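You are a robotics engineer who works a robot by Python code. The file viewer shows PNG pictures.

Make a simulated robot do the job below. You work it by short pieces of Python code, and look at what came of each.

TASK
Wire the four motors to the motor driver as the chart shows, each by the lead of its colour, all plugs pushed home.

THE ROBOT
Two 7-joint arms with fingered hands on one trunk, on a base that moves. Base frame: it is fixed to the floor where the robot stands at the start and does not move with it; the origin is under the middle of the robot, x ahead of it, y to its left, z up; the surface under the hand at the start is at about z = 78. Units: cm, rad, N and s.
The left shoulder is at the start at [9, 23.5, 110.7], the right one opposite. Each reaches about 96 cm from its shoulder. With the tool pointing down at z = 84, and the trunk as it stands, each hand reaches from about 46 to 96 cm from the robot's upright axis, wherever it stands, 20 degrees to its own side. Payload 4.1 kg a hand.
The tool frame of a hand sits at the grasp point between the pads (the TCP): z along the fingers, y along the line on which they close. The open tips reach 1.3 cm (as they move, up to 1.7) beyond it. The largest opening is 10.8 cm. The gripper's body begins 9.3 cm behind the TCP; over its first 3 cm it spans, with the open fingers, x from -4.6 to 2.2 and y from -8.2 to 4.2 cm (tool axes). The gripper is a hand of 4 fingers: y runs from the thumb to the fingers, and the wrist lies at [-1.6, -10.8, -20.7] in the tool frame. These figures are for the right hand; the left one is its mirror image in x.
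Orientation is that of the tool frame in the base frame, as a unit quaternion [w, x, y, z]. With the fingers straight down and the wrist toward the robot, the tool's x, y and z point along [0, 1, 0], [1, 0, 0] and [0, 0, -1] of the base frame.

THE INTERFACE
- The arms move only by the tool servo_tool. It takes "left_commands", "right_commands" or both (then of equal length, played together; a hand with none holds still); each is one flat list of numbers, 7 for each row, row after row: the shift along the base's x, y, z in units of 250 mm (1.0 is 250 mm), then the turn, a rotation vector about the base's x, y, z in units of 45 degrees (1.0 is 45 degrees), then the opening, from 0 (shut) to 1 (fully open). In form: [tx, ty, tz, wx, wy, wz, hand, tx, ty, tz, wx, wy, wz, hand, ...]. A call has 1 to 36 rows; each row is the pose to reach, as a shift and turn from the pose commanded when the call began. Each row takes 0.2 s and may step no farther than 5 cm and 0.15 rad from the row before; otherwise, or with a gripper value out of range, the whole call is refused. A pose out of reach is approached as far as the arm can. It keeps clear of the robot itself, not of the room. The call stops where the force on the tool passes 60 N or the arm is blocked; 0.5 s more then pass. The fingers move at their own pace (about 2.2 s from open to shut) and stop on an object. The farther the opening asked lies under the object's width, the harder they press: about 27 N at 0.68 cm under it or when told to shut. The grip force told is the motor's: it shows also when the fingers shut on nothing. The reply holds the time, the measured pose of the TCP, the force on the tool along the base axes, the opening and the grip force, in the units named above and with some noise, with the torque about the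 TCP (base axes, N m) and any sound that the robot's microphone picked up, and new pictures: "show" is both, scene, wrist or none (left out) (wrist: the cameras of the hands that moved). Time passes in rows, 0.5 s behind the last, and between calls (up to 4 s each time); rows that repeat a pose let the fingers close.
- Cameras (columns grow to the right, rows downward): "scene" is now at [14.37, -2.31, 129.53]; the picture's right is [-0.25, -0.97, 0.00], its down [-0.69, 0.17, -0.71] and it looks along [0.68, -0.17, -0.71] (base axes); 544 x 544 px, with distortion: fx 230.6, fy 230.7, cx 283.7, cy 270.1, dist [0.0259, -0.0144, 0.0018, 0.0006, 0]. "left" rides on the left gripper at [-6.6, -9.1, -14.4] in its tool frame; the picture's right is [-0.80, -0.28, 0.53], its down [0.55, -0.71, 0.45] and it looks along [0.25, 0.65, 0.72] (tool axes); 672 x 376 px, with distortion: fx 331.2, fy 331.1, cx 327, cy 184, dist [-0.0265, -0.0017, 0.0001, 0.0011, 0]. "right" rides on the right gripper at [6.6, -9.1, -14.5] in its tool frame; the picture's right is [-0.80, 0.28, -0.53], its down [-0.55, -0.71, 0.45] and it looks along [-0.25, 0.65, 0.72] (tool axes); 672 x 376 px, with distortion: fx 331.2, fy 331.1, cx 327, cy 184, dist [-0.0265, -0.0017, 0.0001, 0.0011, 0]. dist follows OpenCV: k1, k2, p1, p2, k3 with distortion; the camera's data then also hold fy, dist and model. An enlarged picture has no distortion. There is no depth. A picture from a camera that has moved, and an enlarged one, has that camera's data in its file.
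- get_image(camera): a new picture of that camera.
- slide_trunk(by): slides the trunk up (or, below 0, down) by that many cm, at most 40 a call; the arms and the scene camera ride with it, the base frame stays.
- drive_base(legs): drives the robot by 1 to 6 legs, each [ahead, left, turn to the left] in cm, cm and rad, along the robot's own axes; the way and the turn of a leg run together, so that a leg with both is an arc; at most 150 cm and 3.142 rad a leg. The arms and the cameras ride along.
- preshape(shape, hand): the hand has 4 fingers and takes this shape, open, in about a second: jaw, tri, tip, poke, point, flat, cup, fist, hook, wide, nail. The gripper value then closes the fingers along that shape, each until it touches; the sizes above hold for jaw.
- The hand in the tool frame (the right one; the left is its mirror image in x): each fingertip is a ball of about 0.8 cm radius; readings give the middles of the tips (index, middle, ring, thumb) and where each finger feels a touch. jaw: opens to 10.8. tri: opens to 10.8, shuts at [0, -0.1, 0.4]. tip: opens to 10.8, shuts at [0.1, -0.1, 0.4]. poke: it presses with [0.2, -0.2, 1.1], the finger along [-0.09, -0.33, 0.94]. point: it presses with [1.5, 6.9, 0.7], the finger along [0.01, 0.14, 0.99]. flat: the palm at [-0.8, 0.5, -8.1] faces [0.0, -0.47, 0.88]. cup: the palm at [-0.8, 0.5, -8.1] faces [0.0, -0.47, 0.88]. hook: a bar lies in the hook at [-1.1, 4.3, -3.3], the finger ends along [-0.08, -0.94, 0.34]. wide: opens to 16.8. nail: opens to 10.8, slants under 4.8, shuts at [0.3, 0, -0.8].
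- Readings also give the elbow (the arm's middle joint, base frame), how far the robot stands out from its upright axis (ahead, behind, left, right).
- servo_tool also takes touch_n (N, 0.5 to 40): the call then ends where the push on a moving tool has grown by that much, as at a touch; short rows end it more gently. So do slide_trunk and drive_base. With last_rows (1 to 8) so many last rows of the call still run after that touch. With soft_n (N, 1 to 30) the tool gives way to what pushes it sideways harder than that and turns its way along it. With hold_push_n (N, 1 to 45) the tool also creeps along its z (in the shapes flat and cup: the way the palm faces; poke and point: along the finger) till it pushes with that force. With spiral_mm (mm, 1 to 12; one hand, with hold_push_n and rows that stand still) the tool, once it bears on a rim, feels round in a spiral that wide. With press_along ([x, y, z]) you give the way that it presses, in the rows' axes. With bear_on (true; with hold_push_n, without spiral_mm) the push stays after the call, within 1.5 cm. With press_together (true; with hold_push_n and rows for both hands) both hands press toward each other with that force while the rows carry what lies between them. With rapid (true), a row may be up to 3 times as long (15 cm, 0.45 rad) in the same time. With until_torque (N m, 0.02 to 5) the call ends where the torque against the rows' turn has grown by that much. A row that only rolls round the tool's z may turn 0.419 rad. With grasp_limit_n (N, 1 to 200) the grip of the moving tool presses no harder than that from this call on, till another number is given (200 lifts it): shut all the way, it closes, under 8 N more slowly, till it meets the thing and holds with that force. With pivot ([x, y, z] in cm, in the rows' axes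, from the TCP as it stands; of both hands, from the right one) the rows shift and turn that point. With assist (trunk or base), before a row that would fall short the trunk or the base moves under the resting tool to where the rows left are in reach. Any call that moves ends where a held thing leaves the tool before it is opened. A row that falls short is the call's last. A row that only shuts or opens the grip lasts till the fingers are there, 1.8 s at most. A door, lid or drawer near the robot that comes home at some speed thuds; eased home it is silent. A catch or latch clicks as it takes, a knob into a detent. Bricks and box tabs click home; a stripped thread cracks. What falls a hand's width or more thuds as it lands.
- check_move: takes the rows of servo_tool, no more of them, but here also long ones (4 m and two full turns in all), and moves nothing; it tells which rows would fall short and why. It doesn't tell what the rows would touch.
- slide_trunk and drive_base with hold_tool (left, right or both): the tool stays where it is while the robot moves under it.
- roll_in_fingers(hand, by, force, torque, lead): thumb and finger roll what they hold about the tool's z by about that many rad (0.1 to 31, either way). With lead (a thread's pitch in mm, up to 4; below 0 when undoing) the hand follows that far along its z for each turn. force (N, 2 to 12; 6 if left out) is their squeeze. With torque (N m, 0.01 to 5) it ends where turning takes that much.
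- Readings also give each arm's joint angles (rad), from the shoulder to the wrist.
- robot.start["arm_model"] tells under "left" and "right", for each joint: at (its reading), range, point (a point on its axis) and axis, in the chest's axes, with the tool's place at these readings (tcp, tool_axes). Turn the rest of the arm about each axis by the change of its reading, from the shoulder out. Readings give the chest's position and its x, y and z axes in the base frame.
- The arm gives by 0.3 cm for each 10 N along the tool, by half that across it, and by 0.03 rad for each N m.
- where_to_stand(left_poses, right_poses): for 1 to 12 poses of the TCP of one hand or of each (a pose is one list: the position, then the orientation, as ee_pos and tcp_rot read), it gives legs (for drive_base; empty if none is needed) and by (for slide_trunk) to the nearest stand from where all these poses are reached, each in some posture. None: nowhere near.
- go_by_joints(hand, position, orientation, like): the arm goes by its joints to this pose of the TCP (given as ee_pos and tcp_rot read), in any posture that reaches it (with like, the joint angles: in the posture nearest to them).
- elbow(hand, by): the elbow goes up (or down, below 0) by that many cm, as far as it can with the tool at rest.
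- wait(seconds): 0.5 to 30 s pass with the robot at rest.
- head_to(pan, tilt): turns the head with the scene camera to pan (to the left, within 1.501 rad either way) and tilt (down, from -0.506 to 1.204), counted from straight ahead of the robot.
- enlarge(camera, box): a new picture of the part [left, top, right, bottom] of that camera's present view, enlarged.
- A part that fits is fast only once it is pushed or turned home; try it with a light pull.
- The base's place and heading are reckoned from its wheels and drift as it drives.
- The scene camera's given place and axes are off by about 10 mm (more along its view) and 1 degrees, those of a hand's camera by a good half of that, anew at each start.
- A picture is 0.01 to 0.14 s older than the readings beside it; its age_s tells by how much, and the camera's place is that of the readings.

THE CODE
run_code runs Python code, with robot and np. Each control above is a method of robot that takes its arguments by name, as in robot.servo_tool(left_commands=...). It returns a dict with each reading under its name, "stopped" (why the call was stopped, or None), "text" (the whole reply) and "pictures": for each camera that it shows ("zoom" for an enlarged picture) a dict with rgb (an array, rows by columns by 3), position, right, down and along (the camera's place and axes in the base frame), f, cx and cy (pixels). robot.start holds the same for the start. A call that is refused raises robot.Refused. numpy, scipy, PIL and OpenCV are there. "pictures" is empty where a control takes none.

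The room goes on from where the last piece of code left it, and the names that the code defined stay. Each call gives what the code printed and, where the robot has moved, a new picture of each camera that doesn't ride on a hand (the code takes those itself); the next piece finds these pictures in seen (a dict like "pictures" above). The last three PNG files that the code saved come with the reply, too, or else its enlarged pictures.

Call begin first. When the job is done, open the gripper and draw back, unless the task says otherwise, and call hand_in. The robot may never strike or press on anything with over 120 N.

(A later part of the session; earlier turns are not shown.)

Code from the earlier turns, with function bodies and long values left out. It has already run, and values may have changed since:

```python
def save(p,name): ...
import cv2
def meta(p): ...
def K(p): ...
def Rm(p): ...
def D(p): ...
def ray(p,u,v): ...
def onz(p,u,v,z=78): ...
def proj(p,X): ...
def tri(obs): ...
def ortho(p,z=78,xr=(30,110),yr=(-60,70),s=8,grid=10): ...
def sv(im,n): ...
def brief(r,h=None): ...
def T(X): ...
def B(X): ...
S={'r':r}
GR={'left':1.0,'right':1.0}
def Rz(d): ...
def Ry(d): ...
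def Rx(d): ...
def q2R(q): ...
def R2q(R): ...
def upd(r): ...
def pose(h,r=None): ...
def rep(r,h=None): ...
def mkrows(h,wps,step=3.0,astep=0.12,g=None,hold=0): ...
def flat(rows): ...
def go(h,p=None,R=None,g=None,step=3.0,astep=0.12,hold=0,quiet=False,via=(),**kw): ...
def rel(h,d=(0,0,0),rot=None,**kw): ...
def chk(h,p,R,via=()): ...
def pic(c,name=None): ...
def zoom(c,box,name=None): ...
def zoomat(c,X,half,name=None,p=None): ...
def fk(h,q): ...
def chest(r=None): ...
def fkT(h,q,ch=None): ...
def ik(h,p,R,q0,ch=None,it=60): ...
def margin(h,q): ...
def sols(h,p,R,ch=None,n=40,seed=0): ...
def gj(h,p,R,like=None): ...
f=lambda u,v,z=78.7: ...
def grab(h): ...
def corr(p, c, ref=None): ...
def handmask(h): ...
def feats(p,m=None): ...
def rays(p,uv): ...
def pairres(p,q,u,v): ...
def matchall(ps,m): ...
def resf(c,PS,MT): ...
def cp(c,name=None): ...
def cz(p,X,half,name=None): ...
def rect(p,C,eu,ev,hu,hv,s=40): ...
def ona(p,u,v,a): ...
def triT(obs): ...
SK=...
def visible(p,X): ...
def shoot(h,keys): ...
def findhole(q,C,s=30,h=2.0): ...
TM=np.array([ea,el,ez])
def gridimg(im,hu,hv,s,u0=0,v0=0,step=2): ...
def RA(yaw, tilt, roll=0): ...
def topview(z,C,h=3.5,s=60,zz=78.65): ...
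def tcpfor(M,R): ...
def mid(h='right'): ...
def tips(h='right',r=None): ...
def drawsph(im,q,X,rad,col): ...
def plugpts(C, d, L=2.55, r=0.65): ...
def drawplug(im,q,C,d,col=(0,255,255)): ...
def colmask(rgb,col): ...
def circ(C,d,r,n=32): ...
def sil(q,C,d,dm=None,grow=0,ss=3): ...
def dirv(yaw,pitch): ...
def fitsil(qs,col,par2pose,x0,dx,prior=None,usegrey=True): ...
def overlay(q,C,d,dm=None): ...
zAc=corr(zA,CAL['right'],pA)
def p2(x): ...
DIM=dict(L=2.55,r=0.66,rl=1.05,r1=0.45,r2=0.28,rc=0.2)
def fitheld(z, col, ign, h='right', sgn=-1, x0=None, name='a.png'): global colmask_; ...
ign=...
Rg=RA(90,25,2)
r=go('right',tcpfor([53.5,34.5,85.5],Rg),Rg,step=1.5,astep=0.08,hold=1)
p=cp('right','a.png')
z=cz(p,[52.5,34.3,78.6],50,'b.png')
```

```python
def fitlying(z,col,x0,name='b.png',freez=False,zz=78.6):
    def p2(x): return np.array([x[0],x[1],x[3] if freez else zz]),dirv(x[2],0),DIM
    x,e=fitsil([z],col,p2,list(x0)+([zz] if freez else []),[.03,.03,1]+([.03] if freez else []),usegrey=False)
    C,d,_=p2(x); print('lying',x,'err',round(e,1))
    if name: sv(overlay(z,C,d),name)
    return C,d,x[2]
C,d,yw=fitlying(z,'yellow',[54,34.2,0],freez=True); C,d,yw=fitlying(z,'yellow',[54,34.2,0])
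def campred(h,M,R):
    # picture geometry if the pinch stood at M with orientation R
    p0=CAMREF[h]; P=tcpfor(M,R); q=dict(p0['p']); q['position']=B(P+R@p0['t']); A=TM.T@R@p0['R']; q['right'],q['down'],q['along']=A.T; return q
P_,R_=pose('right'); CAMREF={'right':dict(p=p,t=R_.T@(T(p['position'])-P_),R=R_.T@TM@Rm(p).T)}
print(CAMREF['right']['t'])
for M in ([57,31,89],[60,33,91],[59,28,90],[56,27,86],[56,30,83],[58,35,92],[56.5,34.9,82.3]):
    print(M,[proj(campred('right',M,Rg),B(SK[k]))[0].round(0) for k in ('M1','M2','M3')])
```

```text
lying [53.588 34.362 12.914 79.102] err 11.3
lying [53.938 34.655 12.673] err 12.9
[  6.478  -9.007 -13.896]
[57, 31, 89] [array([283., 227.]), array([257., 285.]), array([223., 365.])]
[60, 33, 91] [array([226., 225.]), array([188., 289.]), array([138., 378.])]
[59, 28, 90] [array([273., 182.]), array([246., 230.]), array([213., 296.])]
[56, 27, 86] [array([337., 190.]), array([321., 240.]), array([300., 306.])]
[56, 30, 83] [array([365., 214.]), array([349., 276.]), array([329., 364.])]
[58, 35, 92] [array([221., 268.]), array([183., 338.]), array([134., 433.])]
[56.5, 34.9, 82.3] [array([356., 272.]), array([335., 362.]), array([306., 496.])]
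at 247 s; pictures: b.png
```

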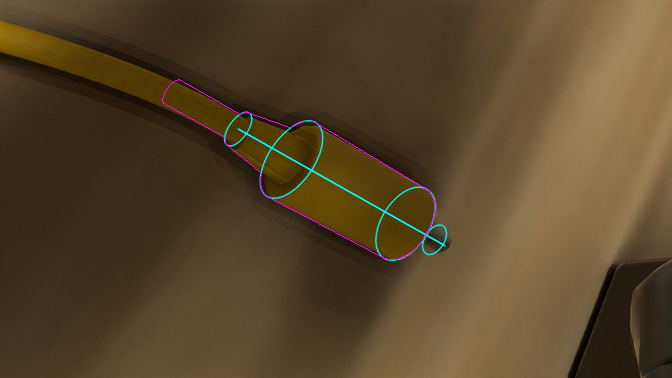

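```python
ob=[]
for M in ([56,31,89],[54,24,88]):
    r=go('right',tcpfor(M,Rg),Rg,step=1.5,hold=2,quiet=True); p=cp('right'); z=cz(p,SK['M1'],35); uv,X=findhole(z,SK['M1']); print(X); ob.append((z,*uv))
print(triT(ob)); obM1=ob
def pick(h,C,d,yaw,tilt,back=1.7,roll=2.5,zt=78.95,lim=5):
    Rg=RA(yaw,tilt,roll) if h=='right' else RA(yaw,-tilt,roll)
    M=np.array(C)-back*np.array(d)
    go(h,tcpfor([M[0],M[1],82],Rg),Rg,step=1.5,astep=0.08,g=0.22,touch_n=5,quiet=True)
    go(h,tcpfor([M[0],M[1],80.3],Rg),Rg,step=0.6,touch_n=3,quiet=True); print(mid(h))
    e=M-mid(h); e[2]=0
    r=go(h,tcpfor([M[0],M[1],zt-0.6],Rg),Rg,step=0.3,touch_n=2.5); print(mid(h),tips(h)[[0,3]])
    return Rg
Rp=pick('right',C,d,90+yw,27)
p=cp('right','a.png'); z=cz(p,mid(),45); im=overlay(z,C,d)
for i in (0,3): drawsph(im,z,tips()[i],0.8,(255,0,0))
sv(im,'b.png')
```

```text
[59.483 34.702 82.216]
[59.483 34.775 82.262]
(array([59.238, 34.481, 82.477]), array([0., 0.]))
[52.361 34.451 80.343]
stopped: stopped in row 6 (right hand): the force on the tool changed by as much as was asked; the commanded pose now lies on the row's line, as far along as the tool got t 262.0
  right P [52.66 34.37 78.28] ypr [103.8  -2.3 -27. ] F [ 0.1 -0.4  1.2] Tq [-0.02 -0.02 -0.05] w 2.47 g 0.1 elb [ 43.  -6. 116.]
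  >> right_touch: [-, -, -, [0.44, -1.57, -0.01]]
  >> right joints allow a turn about the tool's z of: [2.618, -2.793]
  >> stopped in row 6 (right hand): the force on the tool changed by as much as was asked; the commanded pose now lies on the row's line, as far along as the tool got
[52.181 34.221 78.924] [[51.645 36.179 79.001]
 [52.81  32.335 78.927]]
at 263 s; pictures: scene, a.png, b.png
```

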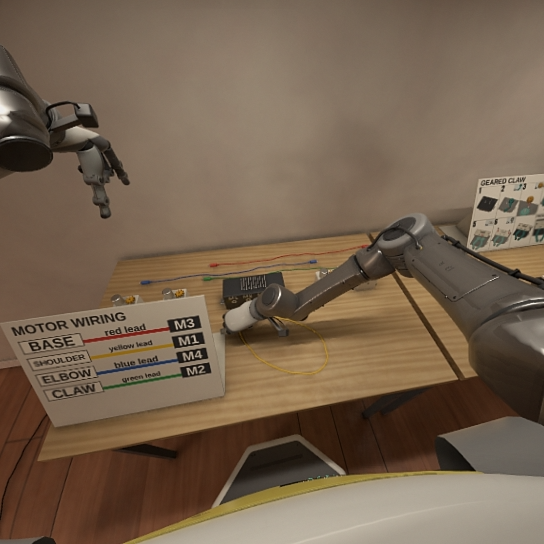

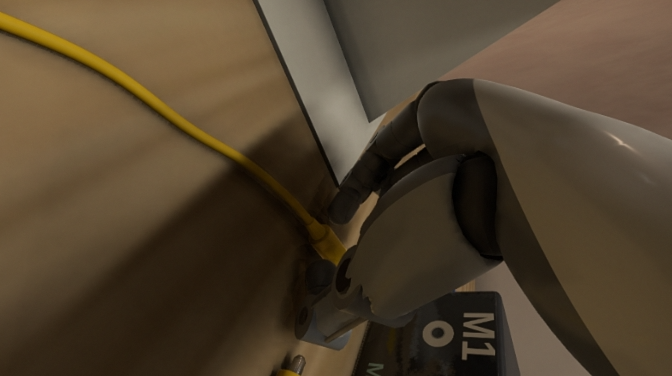

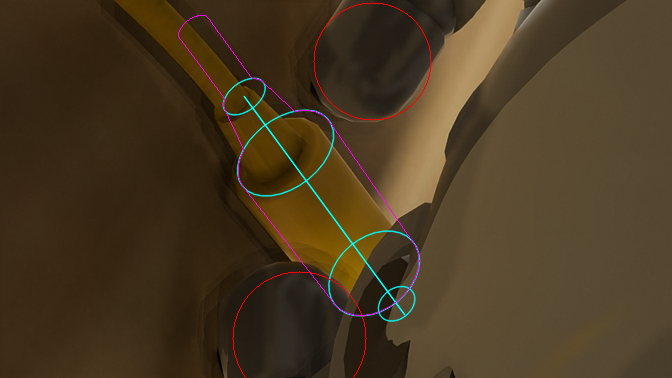

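```python
z=cz(p,SK['M1'],45); uv,X=findhole(z,SK['M1']); obM1.append((z,*uv)); print(X,triT(obM1))
def shut(h):
    r=go(h,g=0.0,hold=6,grasp_limit_n=5,hold_push_n=3,press_along=[0,0,-1]); print(mid(h),r[h+'_fingertips'])
    return pose(h)
Pk,Rk=shut('right')
dt0=Rk.T@d
r=rel('right',[0,0,1.2],step=0.6,hold=1,quiet=True)
r=go('right',hold=5,grasp_limit_n=25)
Ri=Rz(-yw)@Rk
r=go('right',tcpfor([54,34.6,82.5],Ri),Ri,step=0.8,astep=0.06,hold=1)
p=cp('right','a.png'); z=cz(p,mid(),40,'b.png')
```

```text
[59.483 34.573 82.399] (array([59.232, 34.444, 82.485]), array([0.03, 0.02, 0.05]))
stopped: None t 267.9
  right P [52.69 34.32 78.29] ypr [103.7  -2.3 -27. ] F [ 0.8 -0.7  4.1] Tq [-0.04  0.04  0.01] w 0.85 g 5.1 elb [ 43.  -6. 116.]
  >> left_mean force: [-0.1, -0.09, 0.03]
  >> right_mean force: [0.33, -0.44, 3.31]
  >> right_touch: [[0.21, 0.73, -0.66], -, -, [0.25, -0.62, -0.47]]
  >> right joints allow a turn about the tool's z of: [2.618, -2.793]
[52.211 34.181 78.934] [[0.34, 1.15, -0.83], [-0.86, -0.29, -6.13], [-2.65, -0.49, -6.92], [0.19, -1.29, -0.92]]
stopped: None t 270.9
  right P [52.74 34.34 79.44] ypr [103.9  -2.4 -27. ] F [1.4 0.6 0.3] Tq [0.02 0.02 0.02] w 0.73 g 11.3 elb [ 43.  -6. 117.]
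  >> left_mean force: [0.16, 0.0, 0.08]
  >> right_mean force: [0.07, -0.1, -0.13]
  >> right_touch: [[0.19, 0.66, -0.44], -, -, [-0.03, -0.52, -0.51]]
  >> right joints allow a turn about the tool's z of: [2.618, -2.618]
stopped: None t 272.5
  right P [54.5  34.58 82.01] ypr [ 90.9  -2.3 -26.8] F [-0.8  1.   0.2] Tq [-0.02  0.    0.01] w 0.72 g 11.4 elb [ 45.  -5. 120.]
  >> right_touch: [[0.13, 0.72, -0.48], -, -, [0.13, -0.49, -0.56]]
  >> right joints allow a turn about the tool's z of: [2.618, -2.793]
at 273 s; pictures: scene, a.png, b.png
```

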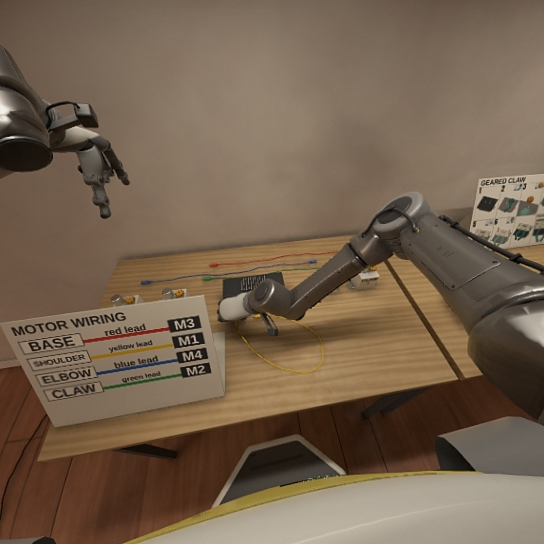

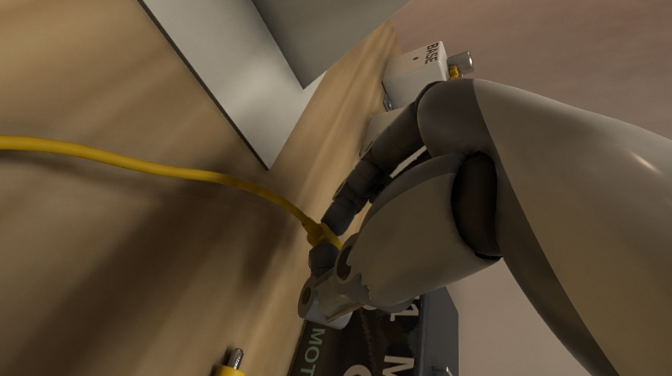

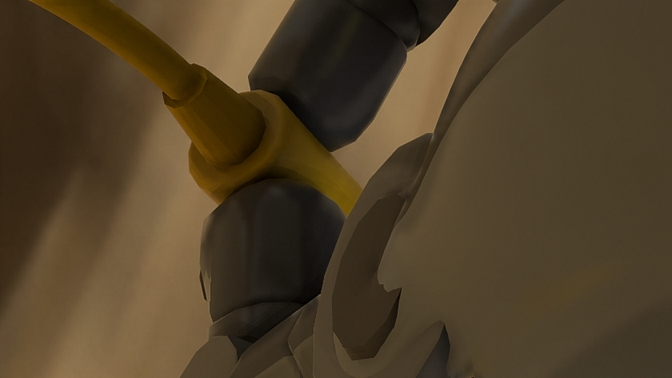

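```python
DIM['r']=0.667
def fitheld(z,col,ign,h='right',sgn=-1,x0=None,name='a.png',sy=0.06,syaw=2.0):
    P,R=pose(h)
    def p2(x):
        d=np.array([sgn*np.cos(np.radians(x[4]))*np.cos(np.radians(x[3])),np.sin(np.radians(x[3])),np.sin(np.radians(x[4]))])
        return P+R@(np.array([0.15,x[1],x[2]])+d*x[0]),R@d,DIM
    m,_=colmask(z['rgb'],col); gr=np.zeros_like(m)
    for pl_ in ign: cv2.fillPoly(gr,[np.array(pl_,np.int32)],1)
    old=globals()['colmask']; globals()['colmask']=lambda rgb,c:(m,gr)
    try: x,e=fitsil([z],col,p2,x0 or [1.7,0,-0.3,0,25],[.03,.02,.02,1,1],prior=lambda x:[x[1]/sy,x[3]/syaw])
    finally: globals()['colmask']=old
    C,d,_=p2(x); im=overlay(z,C,d)
    cs,_=cv2.findContours(m,cv2.RETR_EXTERNAL,cv2.CHAIN_APPROX_NONE); cv2.drawContours(im,cs,-1,(0,255,0),1)
    for pl_ in ign: cv2.polylines(im,[np.array(pl_,np.int32)],True,(255,0,0),1)
    if name: sv(cv2.resize(im,None,fx=1.6,fy=1.6),name)
    print('fit',x,'err',round(e,1),'tip',C+d,'yaw',np.degrees(np.arctan2(d[1],d[0])).round(1),'pitch',np.degrees(np.arcsin(d[2])).round(1))
    return R.T@(C-P),R.T@d
ign=[[(208,210),(255,172),(310,174),(345,205),(365,182),(440,130),(440,377),(195,377)],[(280,95),(335,148),(320,162),(270,105)]]
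Ct,dt=fitheld(z,'yellow',ign)
Ct2,dt2=fitheld(z,'yellow',ign,sy=10,syaw=20,name='b.png')
print(dt0,dt,dt2, Rk.T@(C-Pk),Ct,Ct2)
```

```text
fit [ 1.384  0.148  0.08   2.663 23.243] err 6.3 tip [56.773 34.871 82.03 ] yaw 3.4 pitch 3.7
fit [ 1.63   0.582  0.614  2.352 21.98 ] err 2.3 tip [57.249 35.326 81.644] yaw 3.1 pitch 4.9
[-0.891 -0.018  0.453] [-0.918  0.046  0.395] [-0.927  0.041  0.374] [-1.292  0.039  0.311] [-1.12   0.212  0.626] [-1.36   0.649  1.225]
at 273 s; pictures: a.png, b.png
```

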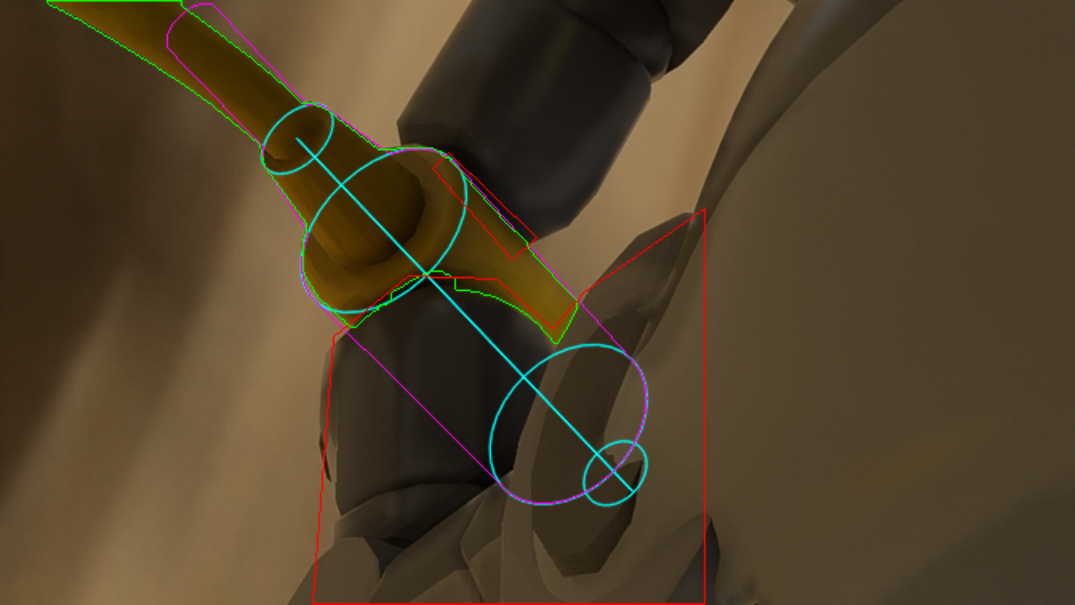

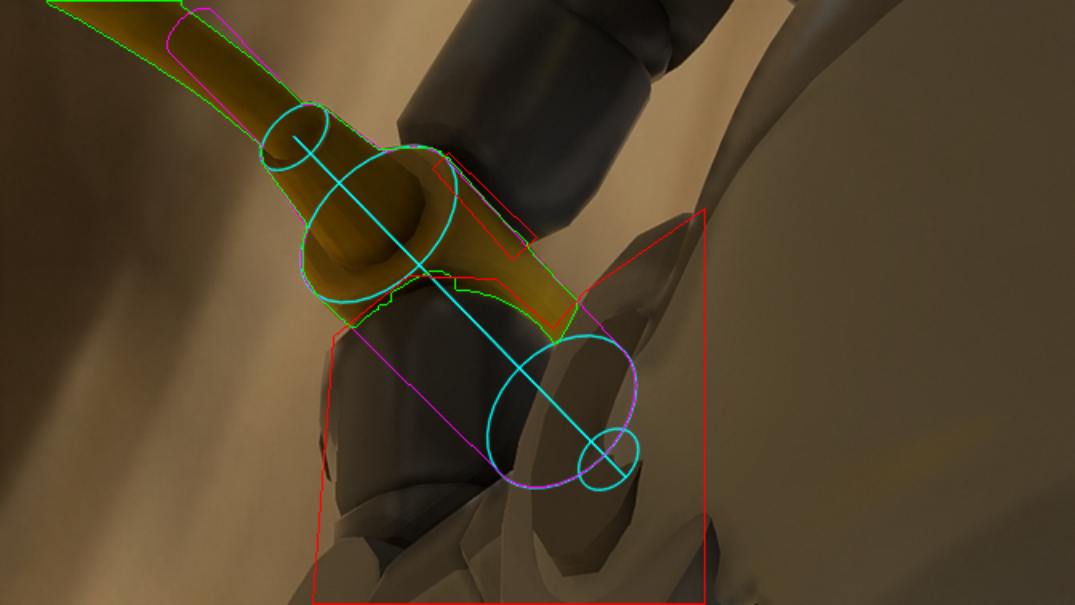

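```python
ps=cp('scene'); zs=cz(ps,mid(),45,'a.png'); print(T(ps['position']),S['r']['right_joint angles'],S['r']['trunk travel left (down, up)'])
```

```text
[ 13.392  25.808 148.81 ] [1.265, 0.527, -2.04, 1.681, -0.248, -0.433, 1.145] [-79.9, 14.1]
at 276 s; pictures: a.png
```

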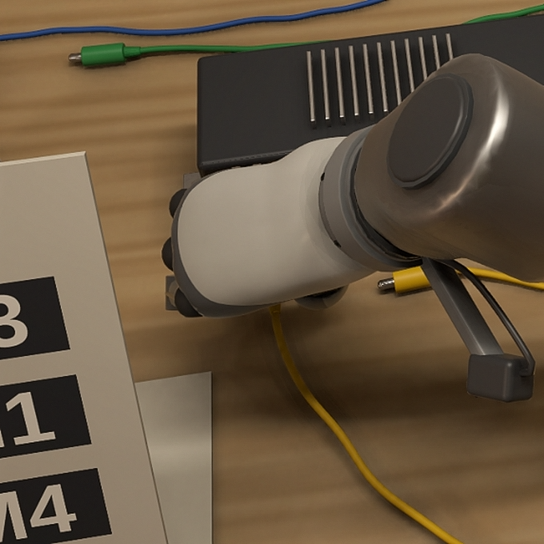

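```python
def sil(q,C,d,dm=None,grow=0,ss=3):
    dm=dm or DIM; H,W=q['rgb'].shape[:2]; im=np.zeros((H*ss,W*ss),np.uint8); L=dm['L']; r=dm['r']; b=dm.get('b',0.12)
    if grow: parts=[[(-grow,r+grow),(L+grow,r+grow)],[(L,dm['r1']+grow),(L+dm['rl'],dm['r2']+grow)]]
    else: parts=[[(0,r-b),(0.3*b,r-0.3*b),(b,r),(L-b,r),(L-0.3*b,r-0.3*b),(L,r-b)],[(L,dm['r1']),(L+dm['rl'],dm['r2'])],[(L,dm['rc']),(L+dm['rl']+0.5,dm['rc'])]]
    for pt in parts:
        uv=proj(q,B(np.vstack([circ(C-s*d,d,ra) for s,ra in pt])))
        hull=cv2.convexHull((((uv+0.5)*ss-0.5)*16).astype(np.int32)); cv2.fillConvexPoly(im,hull,255,cv2.LINE_8,4)
    return cv2.resize(im,(W,H),interpolation=cv2.INTER_AREA).astype(np.float32)/255
def p2(x): return np.array([x[0],x[1],78.68]),dirv(x[2],0),dict(L=x[3],r=x[4],rl=x[5],r1=x[6],r2=x[7],rc=0.2,b=x[8])
x,e=fitsil([zAc],'yellow',p2,[54.7,-1.2,-90,2.6,0.65,1.0,0.45,0.3,0.1],[.03,.03,1,.03,.02,.05,.02,.02,.04],usegrey=False); print(x,e)
sv(cv2.resize(np.hstack([overlay(zAc,*p2(x))[60:350,170:430],zAc['rgb'][60:350,170:430]]),None,fx=2.3,fy=2.3,interpolation=cv2.INTER_CUBIC),'b.png')
DIM=p2(x)[2]
Ct2,dt2=fitheld(z,'yellow',ign,sy=10,syaw=20,name='a.png')
```

```text
[ 54.688  -1.257 -91.475   2.629   0.68    1.019   0.429   0.27    0.213] 18.65866624513649
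fit [ 1.591  0.658  0.715  4.85  25.029] err 3.0 tip [57.255 35.523 81.418] yaw 5.7 pitch 1.9
at 276 s; pictures: b.png, a.png
```

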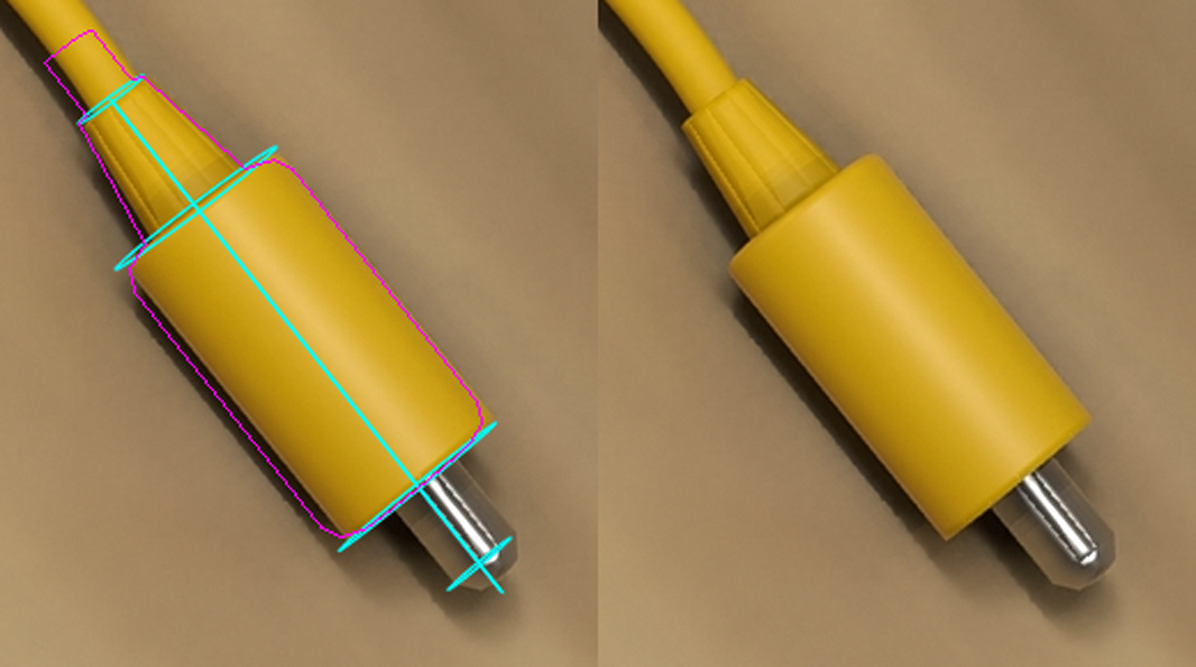

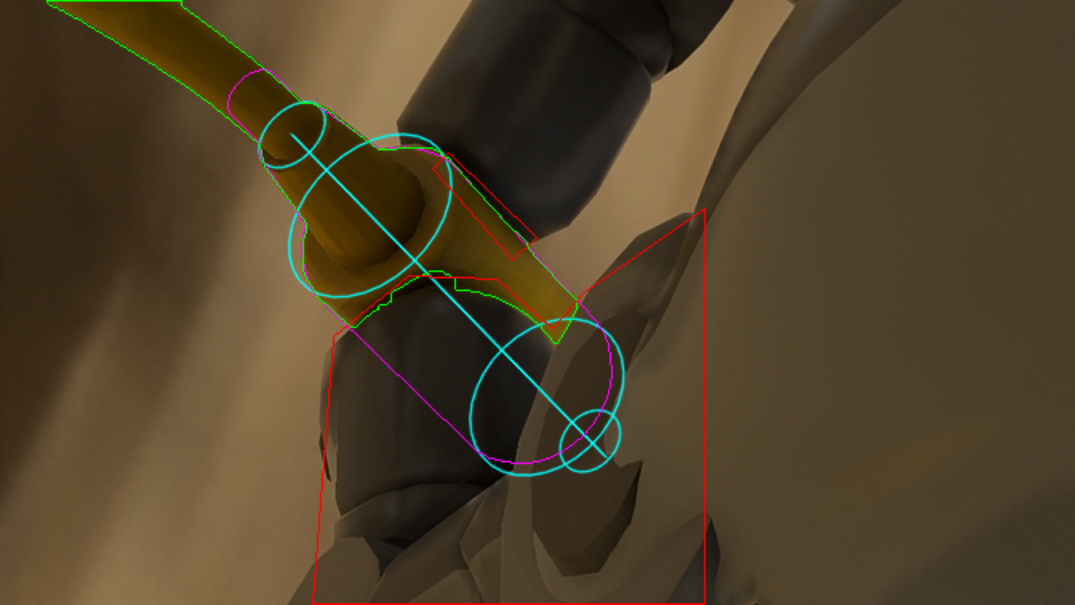

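```python
DIM=dict(L=2.52,r=0.62,rl=1.0,r1=0.42,r2=0.27,rc=0.19,b=0.06)
Ct2,dt2=fitheld(z,'yellow',ign,sy=10,syaw=20,name='a.png')
```

```text
fit [ 1.124  0.041 -0.09   5.467 25.573] err 2.6 tip [56.436 34.849 82.075] yaw 6.3 pitch 1.4
at 276 s; pictures: a.png
```

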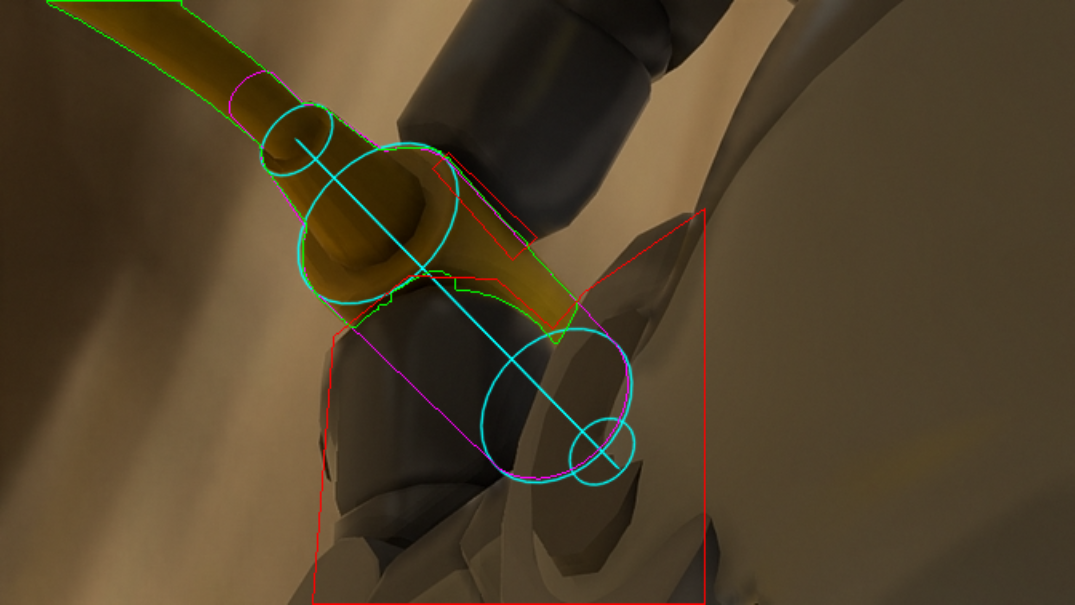

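```python
def nudge(h,d,n=1,hold=2,rot=(0,0,0),quiet=True,g=None,**kw):
    if g is not None: GR[h]=g
    rows=[list(B(np.array(d,float))*i/n/25)+list(B(np.radians(rot))*i/n/(np.pi/4))+[GR[h]] for i in range(1,n+1)]
    rows+=[rows[-1]]*hold
    r=upd(robot.servo_tool(**{h+'_commands':flat(rows)},**kw))
    if not quiet: rep(r,h)
    elif r['stopped']: print('STOP',r['stopped'])
    return r
def F(h='right'):
    r=S['r']; return T(r.get(h+'_mean force',r[h+'_ft_force']))
def extra(r):
    known=('t:','left_','right_','trunk travel','robot x','stands out','chest','head pan','right joints','left joints')
    return [l for l in r['text'].split('\n') if not l.startswith(known)]
def tipnow(h='right'):
    P,R=pose(h); return P+R@TIP
def align(h,target,tol=0.06,n=3):
    for i in range(n):
        e=np.array(target)-tipnow(h)
        if np.linalg.norm(e)<tol: break
        nudge(h,e,n=max(1,int(np.linalg.norm(e)/0.8)+1),hold=1)
    print('tip',tipnow(h))
P_,R_=pose('right'); TIP=R_.T@(np.array([56.23,34.69,82.23])-P_)
SM=np.array([59.23,34.44,82.48])
align('right',SM-[0.8,0,0])
def creep(h,steps,fmax=2.5,ds=0.15):
    for i in range(steps):
        r=nudge(h,[ds,0,0],hold=3); f=F(h); print(tipnow(h).round(2),f.round(1),T(r[h+'_ft_torque']).round(2),r.get(h+'_touch'),extra(r))
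        if -f[0]>fmax: break
creep('right',9)
p=cp('right','a.png'); z=cz(p,mid(),40,'b.png')
```

```text
tip [58.379 34.446 82.434]
[58.62 34.44 82.42] [0. 0. 0.] [ 0.01 -0.   -0.04] [[0.15, 0.72, -0.46], None, None, [0.0, -0.43, -0.34]] []
[58.76 34.43 82.53] [ 0.4 -0.1  0.4] [-0.01  0.03 -0.02] [[0.23, 0.68, -0.46], None, None, [-0.1, -0.51, -0.43]] []
[58.93 34.54 82.49] [-0.2 -0.1 -0.3] [ 0.01 -0.02  0.04] [[0.27, 0.69, -0.32], None, None, [0.02, -0.49, -0.4]] []
[58.99 34.48 82.5 ] [ 0.2  0.2 -0. ] [-0.02  0.01  0.03] [[0.03, 0.73, -0.37], None, None, [0.03, -0.5, -0.43]] []
[59.19 34.5  82.57] [-0.6  0.1 -0.6] [-0.   -0.01 -0.01] [[0.1, 0.65, -0.43], None, None, [0.04, -0.55, -0.35]] []
STOP stopped in row 3 (right hand): the held thing left the tool; the commanded pose is now the measured one
[59.34 34.44 82.55] [-0.3 -0.5 -0.1] [ 0.01  0.02 -0.02] None ['stopped in row 3 (right hand): the held thing left the tool; the commanded pose is now the measured one']
[59.64 34.44 82.5 ] [-0.  -0.1  0.1] [-0.    0.03  0.01] None []
[59.74 34.49 82.5 ] [ 0.1  0.  -0.1] [ 0.02 -0.    0.  ] None []
[59.79 34.58 82.6 ] [-0.1 -0.2 -0.3] [-0.01  0.02 -0.02] None []
at 295 s; pictures: scene, a.png, b.png
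```

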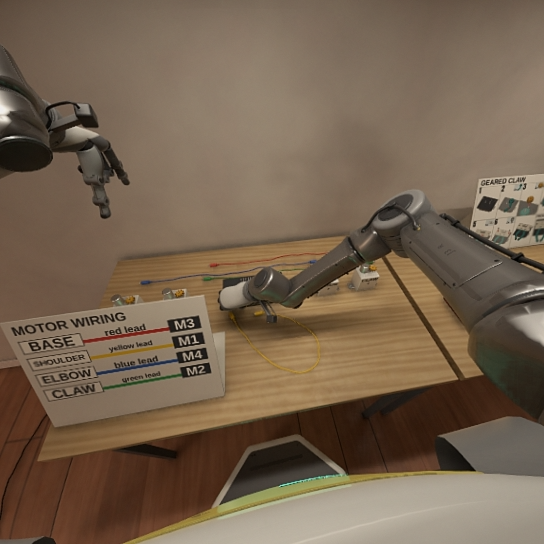

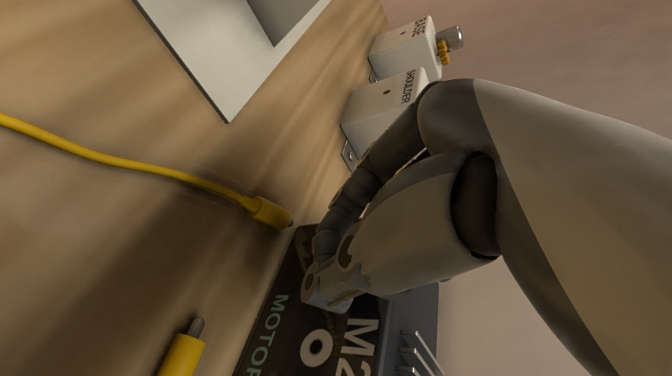

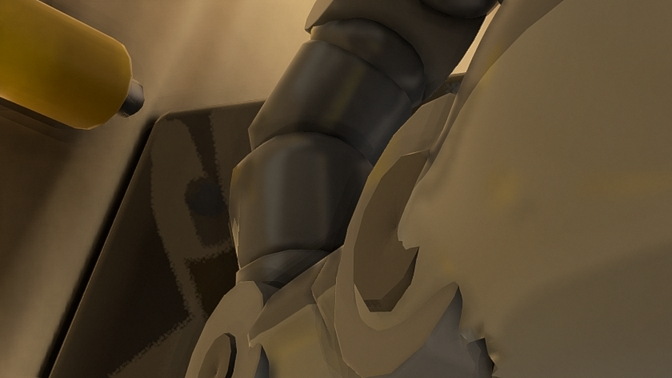

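```python
r=nudge('right',[-1.5,0,0.5],n=2,g=0.22,hold=3)
Rg=RA(90,27,2)
r=go('right',tcpfor([55,34.5,85.5],Rg),Rg,step=1.5,hold=2)
p=cp('right','a.png'); X=T(onz(p,*proj(p,B([56,35.5,78.65]))[0],78.65)); z=cz(p,[56,35.8,78.65],45)
sv(topview(z,[56,35.8],zz=78.66),'b.png')
```

```text
stopped: None t 299.2
  right P [55.53 34.5  85.  ] ypr [ 90.8  -1.8 -26.8] F [-0.5 -0.  -0.6] Tq [-0.02  0.04 -0.01] w 2.41 g 0.1 elb [ 46.  -5. 124.]
  >> left_mean force: [0.26, -0.28, 0.17]
  >> right_mean force: [0.33, 0.05, -0.07]
  >> right joints allow a turn about the tool's z of: [2.793, -2.793]
at 300 s; pictures: scene, a.png, b.png
```

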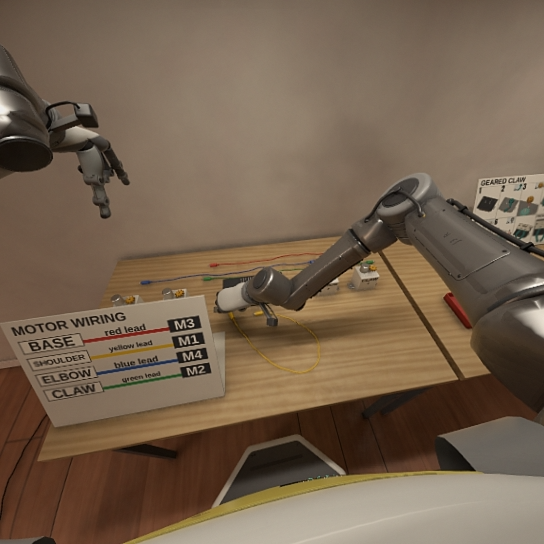

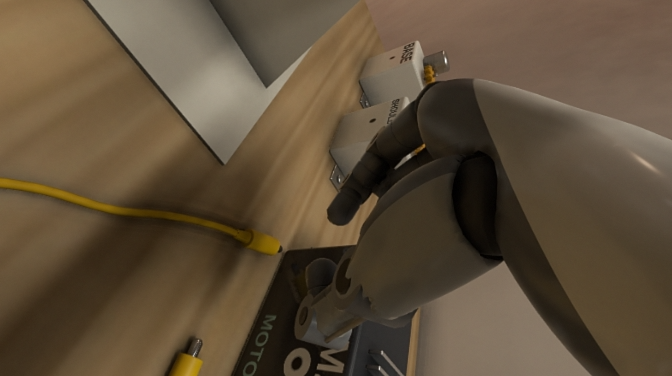

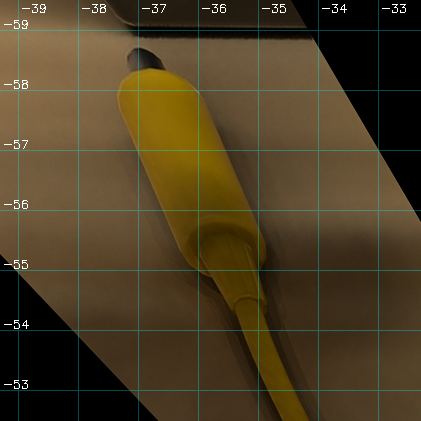

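```python
C,d,yw=fitlying(z,'yellow',[57.8,36.6,24],zz=78.66,name=None)
Rp=pick('right',C,d,90+16,35,back=1.6)
Pk,Rk=shut('right')
def snap(h='right',half=40):
    p=cp(h); P,R=pose(h); return cz(p,P+R@np.array([0,0,-0.6]),half)
z0=snap()
r=nudge('right',[-0.5,0,1.5],n=3,hold=2,quiet=False); z1=snap()
r=nudge('right',[-1.5,0,2],n=3,hold=2,quiet=False); z2=snap()
r=upd(robot.wait(seconds=6)); rep(r,'right'); z3=snap()
sv(np.vstack([np.hstack([z0['rgb'],z1['rgb']]),np.hstack([z2['rgb'],z3['rgb']])]),'a.png')
```

```text
lying [57.653 36.528 22.111] err 21.0
[56.233 35.944 80.397]
stopped: stopped in row 7 (right hand): the force on the tool changed by as much as was asked; the commanded pose now lies on the row's line, as far along as the tool got t 307.5
  right P [56.59 35.93 78.34] ypr [107.4  -1.9 -34.8] F [-0.2 -0.6  0.2] Tq [ 0.02 -0.   -0.03] w 2.44 g 0.0 elb [ 42.  -6. 113.]
  >> right_touch: [-, -, -, [0.52, -1.57, 0.01]]
  >> right joints allow a turn about the tool's z of: [1.92, -2.793]
  >> stopped in row 7 (right hand): the force on the tool changed by as much as was asked; the commanded pose now lies on the row's line, as far along as the tool got
[56.046 35.742 78.912] [[55.413 37.579 78.863]
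 [56.716 33.819 79.049]]
stopped: None t 309.8
  right P [56.61 35.96 78.37] ypr [107.4  -1.9 -34.8] F [1.2 0.9 2.4] Tq [-0.01  0.05  0.01] w 0.98 g 5.0 elb [ 42.  -6. 113.]
  >> left_mean force: [0.03, 0.19, -0.09]
  >> right_mean force: [0.72, 0.35, 3.04]
  >> right_touch: [[0.38, 0.74, -0.51], -, -, [0.41, -0.59, -0.56]]
  >> right joints allow a turn about the tool's z of: [1.92, -2.793]
[56.065 35.773 78.942] [[0.36, 1.17, -0.81], [-0.88, -0.42, -6.14], [-2.7, -0.59, -6.93], [0.16, -1.22, -0.96]]
stopped: None t 311.5
  right P [56.1  36.   79.83] ypr [107.4  -1.9 -34.8] F [0.2 0.2 0.5] Tq [-0.03 -0.   -0.01] w 1.02 g 3.3 elb [ 42.  -6. 115.]
  >> left_mean force: [-0.05, 0.19, 0.33]
  >> right_mean force: [-0.26, 0.06, -0.25]
  >> right_touch: [[0.36, 0.69, -0.59], -, -, [0.32, -0.63, -0.71]]
  >> right joints allow a turn about the tool's z of: [2.094, -2.618]
stopped: None t 313.5
  right P [54.61 35.94 81.88] ypr [107.2  -1.9 -35. ] F [ 0.6  0.2 -0.6] Tq [ 0.01 -0.    0.01] w 1.02 g 3.1 elb [ 43.  -6. 117.]
  >> left_mean force: [-0.1, -0.02, 0.52]
  >> right_mean force: [-0.32, -0.17, -0.03]
  >> right_touch: [[0.33, 0.72, -0.59], -, -, [0.38, -0.65, -0.72]]
  >> right joints allow a turn about the tool's z of: [2.443, -2.443]
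stopped: None t 320.2
  right P [54.61 35.93 81.86] ypr [107.4  -1.9 -35. ] F [0.5 0.3 0.6] Tq [-0.01  0.03 -0.01] w 1.02 g 2.6 elb [ 43.  -6. 117.]
  >> left_mean force: [-0.09, -0.08, 0.06]
  >> right_mean force: [0.07, 0.01, -0.07]
  >> right_touch: [[0.25, 0.67, -0.57], -, -, [0.32, -0.57, -0.66]]
at 321 s; pictures: scene, a.png
```

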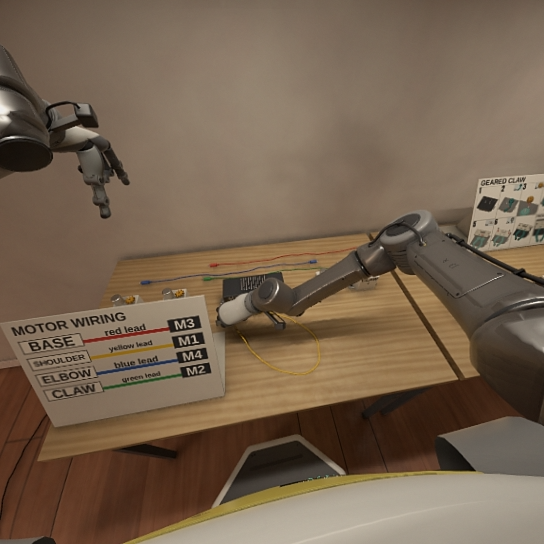

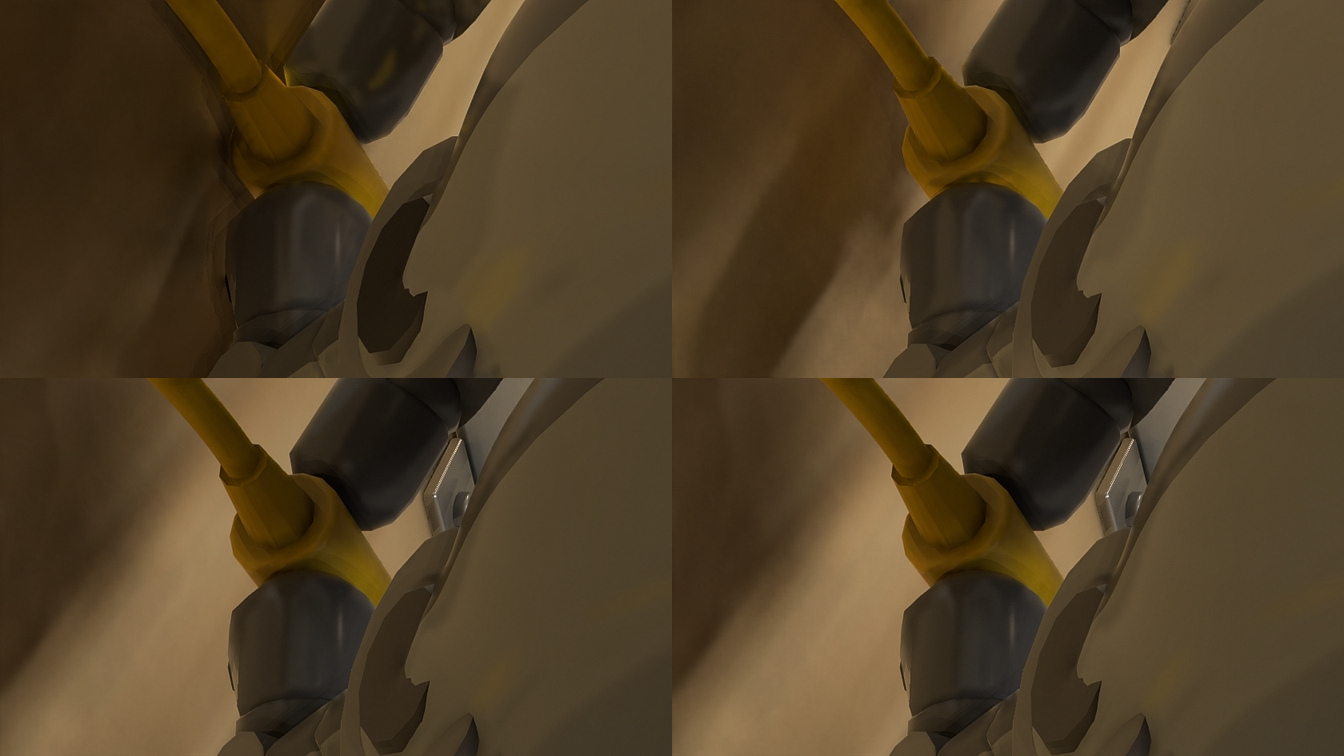

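```python
Ri=Rz(-18.5)@pose('right')[1]
r=go('right',tcpfor([55,34.6,82.6],Ri),Ri,step=0.8,astep=0.06,hold=2)
z=snap(); 
ign=[[(232,222),(280,186),(330,188),(362,210),(385,185),(460,130),(460,377),(215,377)]]
Ct2,dt2=fitheld(z,'yellow',ign,sy=10,syaw=20,name='a.png',x0=[1.4,0,-0.4,0,35])
Ct,dt=fitheld(z,'yellow',ign,sy=0.03,syaw=1,name='b.png',x0=[1.4,0,-0.4,0,35])
print('kin',Rk.T@(C-Pk),Rk.T@d,Ct,Ct2)
```

```text
stopped: None t 324.5
  right P [55.58 34.68 82.01] ypr [ 88.6  -1.8 -35.1] F [ 0.7  0.2 -0.7] Tq [0.   0.   0.01] w 1.02 g 2.7 elb [ 44.  -5. 118.]
  >> left_mean force: [-0.25, -0.4, -0.02]
  >> right_mean force: [0.49, -0.33, -0.09]
  >> right_touch: [[0.29, 0.73, -0.56], -, -, [0.31, -0.6, -0.76]]
  >> right joints allow a turn about the tool's z of: [2.443, -2.618]
fit [ 1.087  0.065 -0.408  6.766 34.82 ] err 19.4 tip [57.302 34.939 82.271] yaw 5.3 pitch 0.3
fit [ 1.145 -0.007 -0.482  3.408 31.768] err 20.0 tip [57.316 34.743 82.445] yaw 1.9 pitch 3.4
kin [-1.116  0.238  0.43 ] [-0.817  0.083  0.57 ] [-0.822  0.061  0.12 ] [-0.737  0.193  0.213]
at 325 s; pictures: scene, a.png, b.png
```

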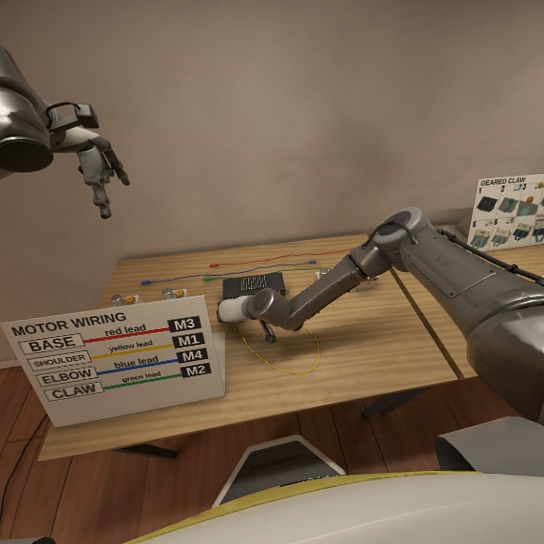

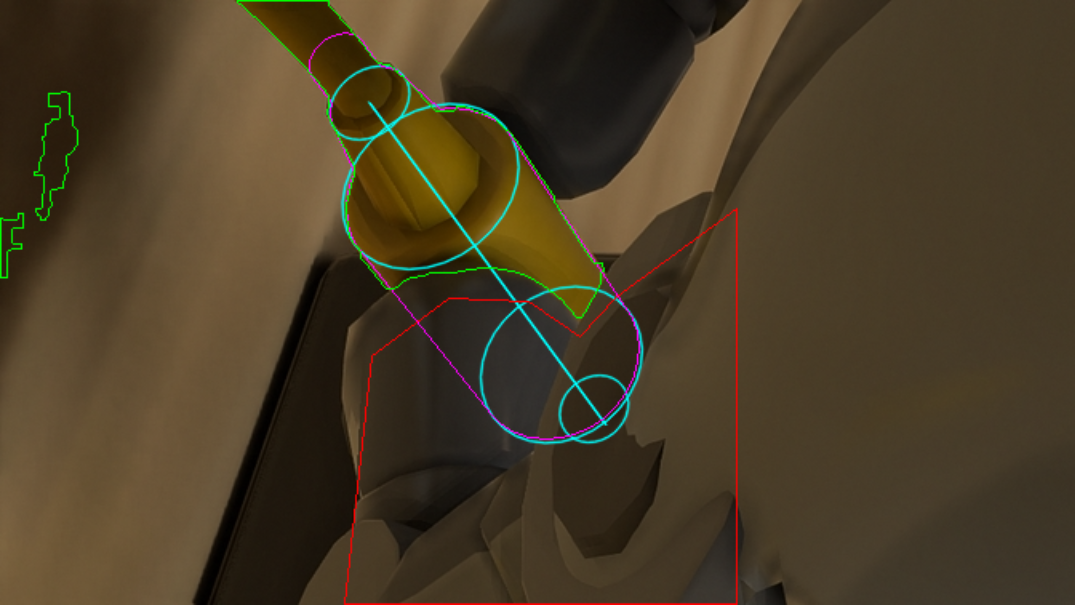

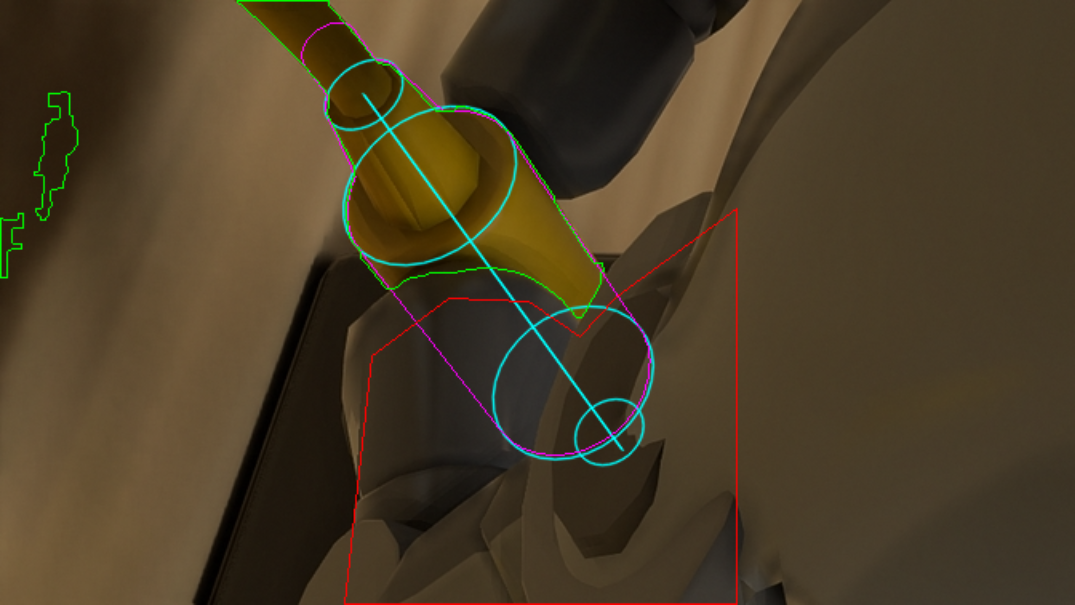

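```python
ign=[[(238,180),(280,160),(325,160),(360,190),(378,168),(460,120),(460,377),(205,377)]]
Ct,dt=fitheld(z,'yellow',ign,sy=0.3,syaw=8,name=None,x0=[1.1,0.06,-0.4,6,35])
TIP=Ct+dt*0.96
P,R=pose('right'); Rn=Rz(-4)@R
r=go('right',tipnow()-Rn@TIP,Rn,hold=2,quiet=True)
p=cp('right','a.png'); print(proj(p,B(SK['M2'])))
zz_=cz(p,SK['M2'],40); uv,X=findhole(zz_,SK['M2']+[-0.25,-0.44,0.28]); print('M2 on a=59.2',X, 'expected',SM-[0,4.81,0])
```

```text
fit [ 1.021 -0.054 -0.527  6.281 34.719] err 4.5 tip [57.166 34.796 82.368] yaw 4.8 pitch 0.4
[[337.931 364.53 ]]
M2 on a=59.2 [59.205 29.874 82.45 ] expected [59.23 29.63 82.48]
at 329 s; pictures: scene, a.png
```

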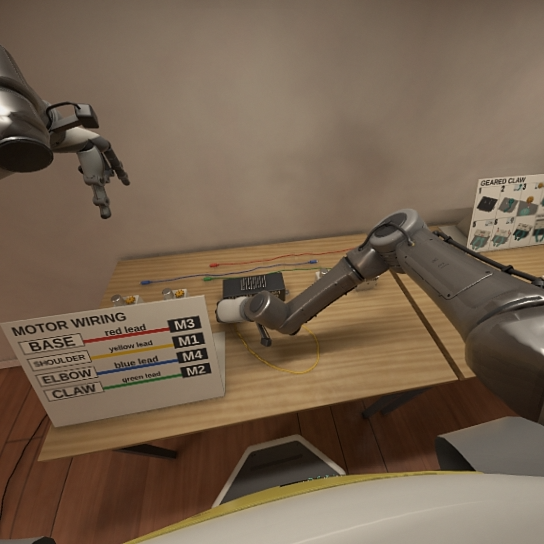

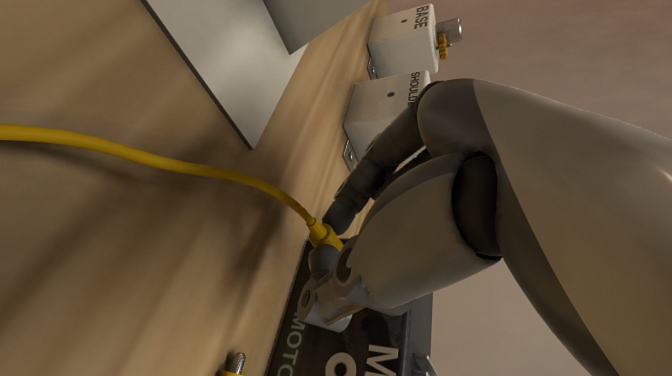

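```python
SM=np.array([59.23,34.58,82.46])
align('right',SM-[0.5,0,0])
za=snap()
def creep(h,steps,fmax=2.5,ds=0.15):
    for i in range(steps):
        r=nudge(h,[ds,0,0],hold=3); f=F(h); print(tipnow(h).round(2),f.round(1),r[h+'_gripper_width'],r[h+'_grip_force'],r.get(h+'_touch'),extra(r))
        if -f[0]>fmax or r['stopped']: break
creep('right',7,1.2)
zb=snap(); sv(np.hstack([za['rgb'],zb['rgb']]),'a.png')
```

```text
tip [58.768 34.502 82.512]
[58.82 34.59 82.59] [-0.2 -0.  -0.2] 1.04 2.9 [[0.34, 0.73, -0.62], None, None, [0.32, -0.65, -0.68]] []
[59.01 34.57 82.62] [-1.7  0.2 -0.2] 1.08 2.5 [[0.31, 0.64, -0.69], None, None, [0.32, -0.58, -0.73]] []
at 336 s; pictures: scene, a.png
```

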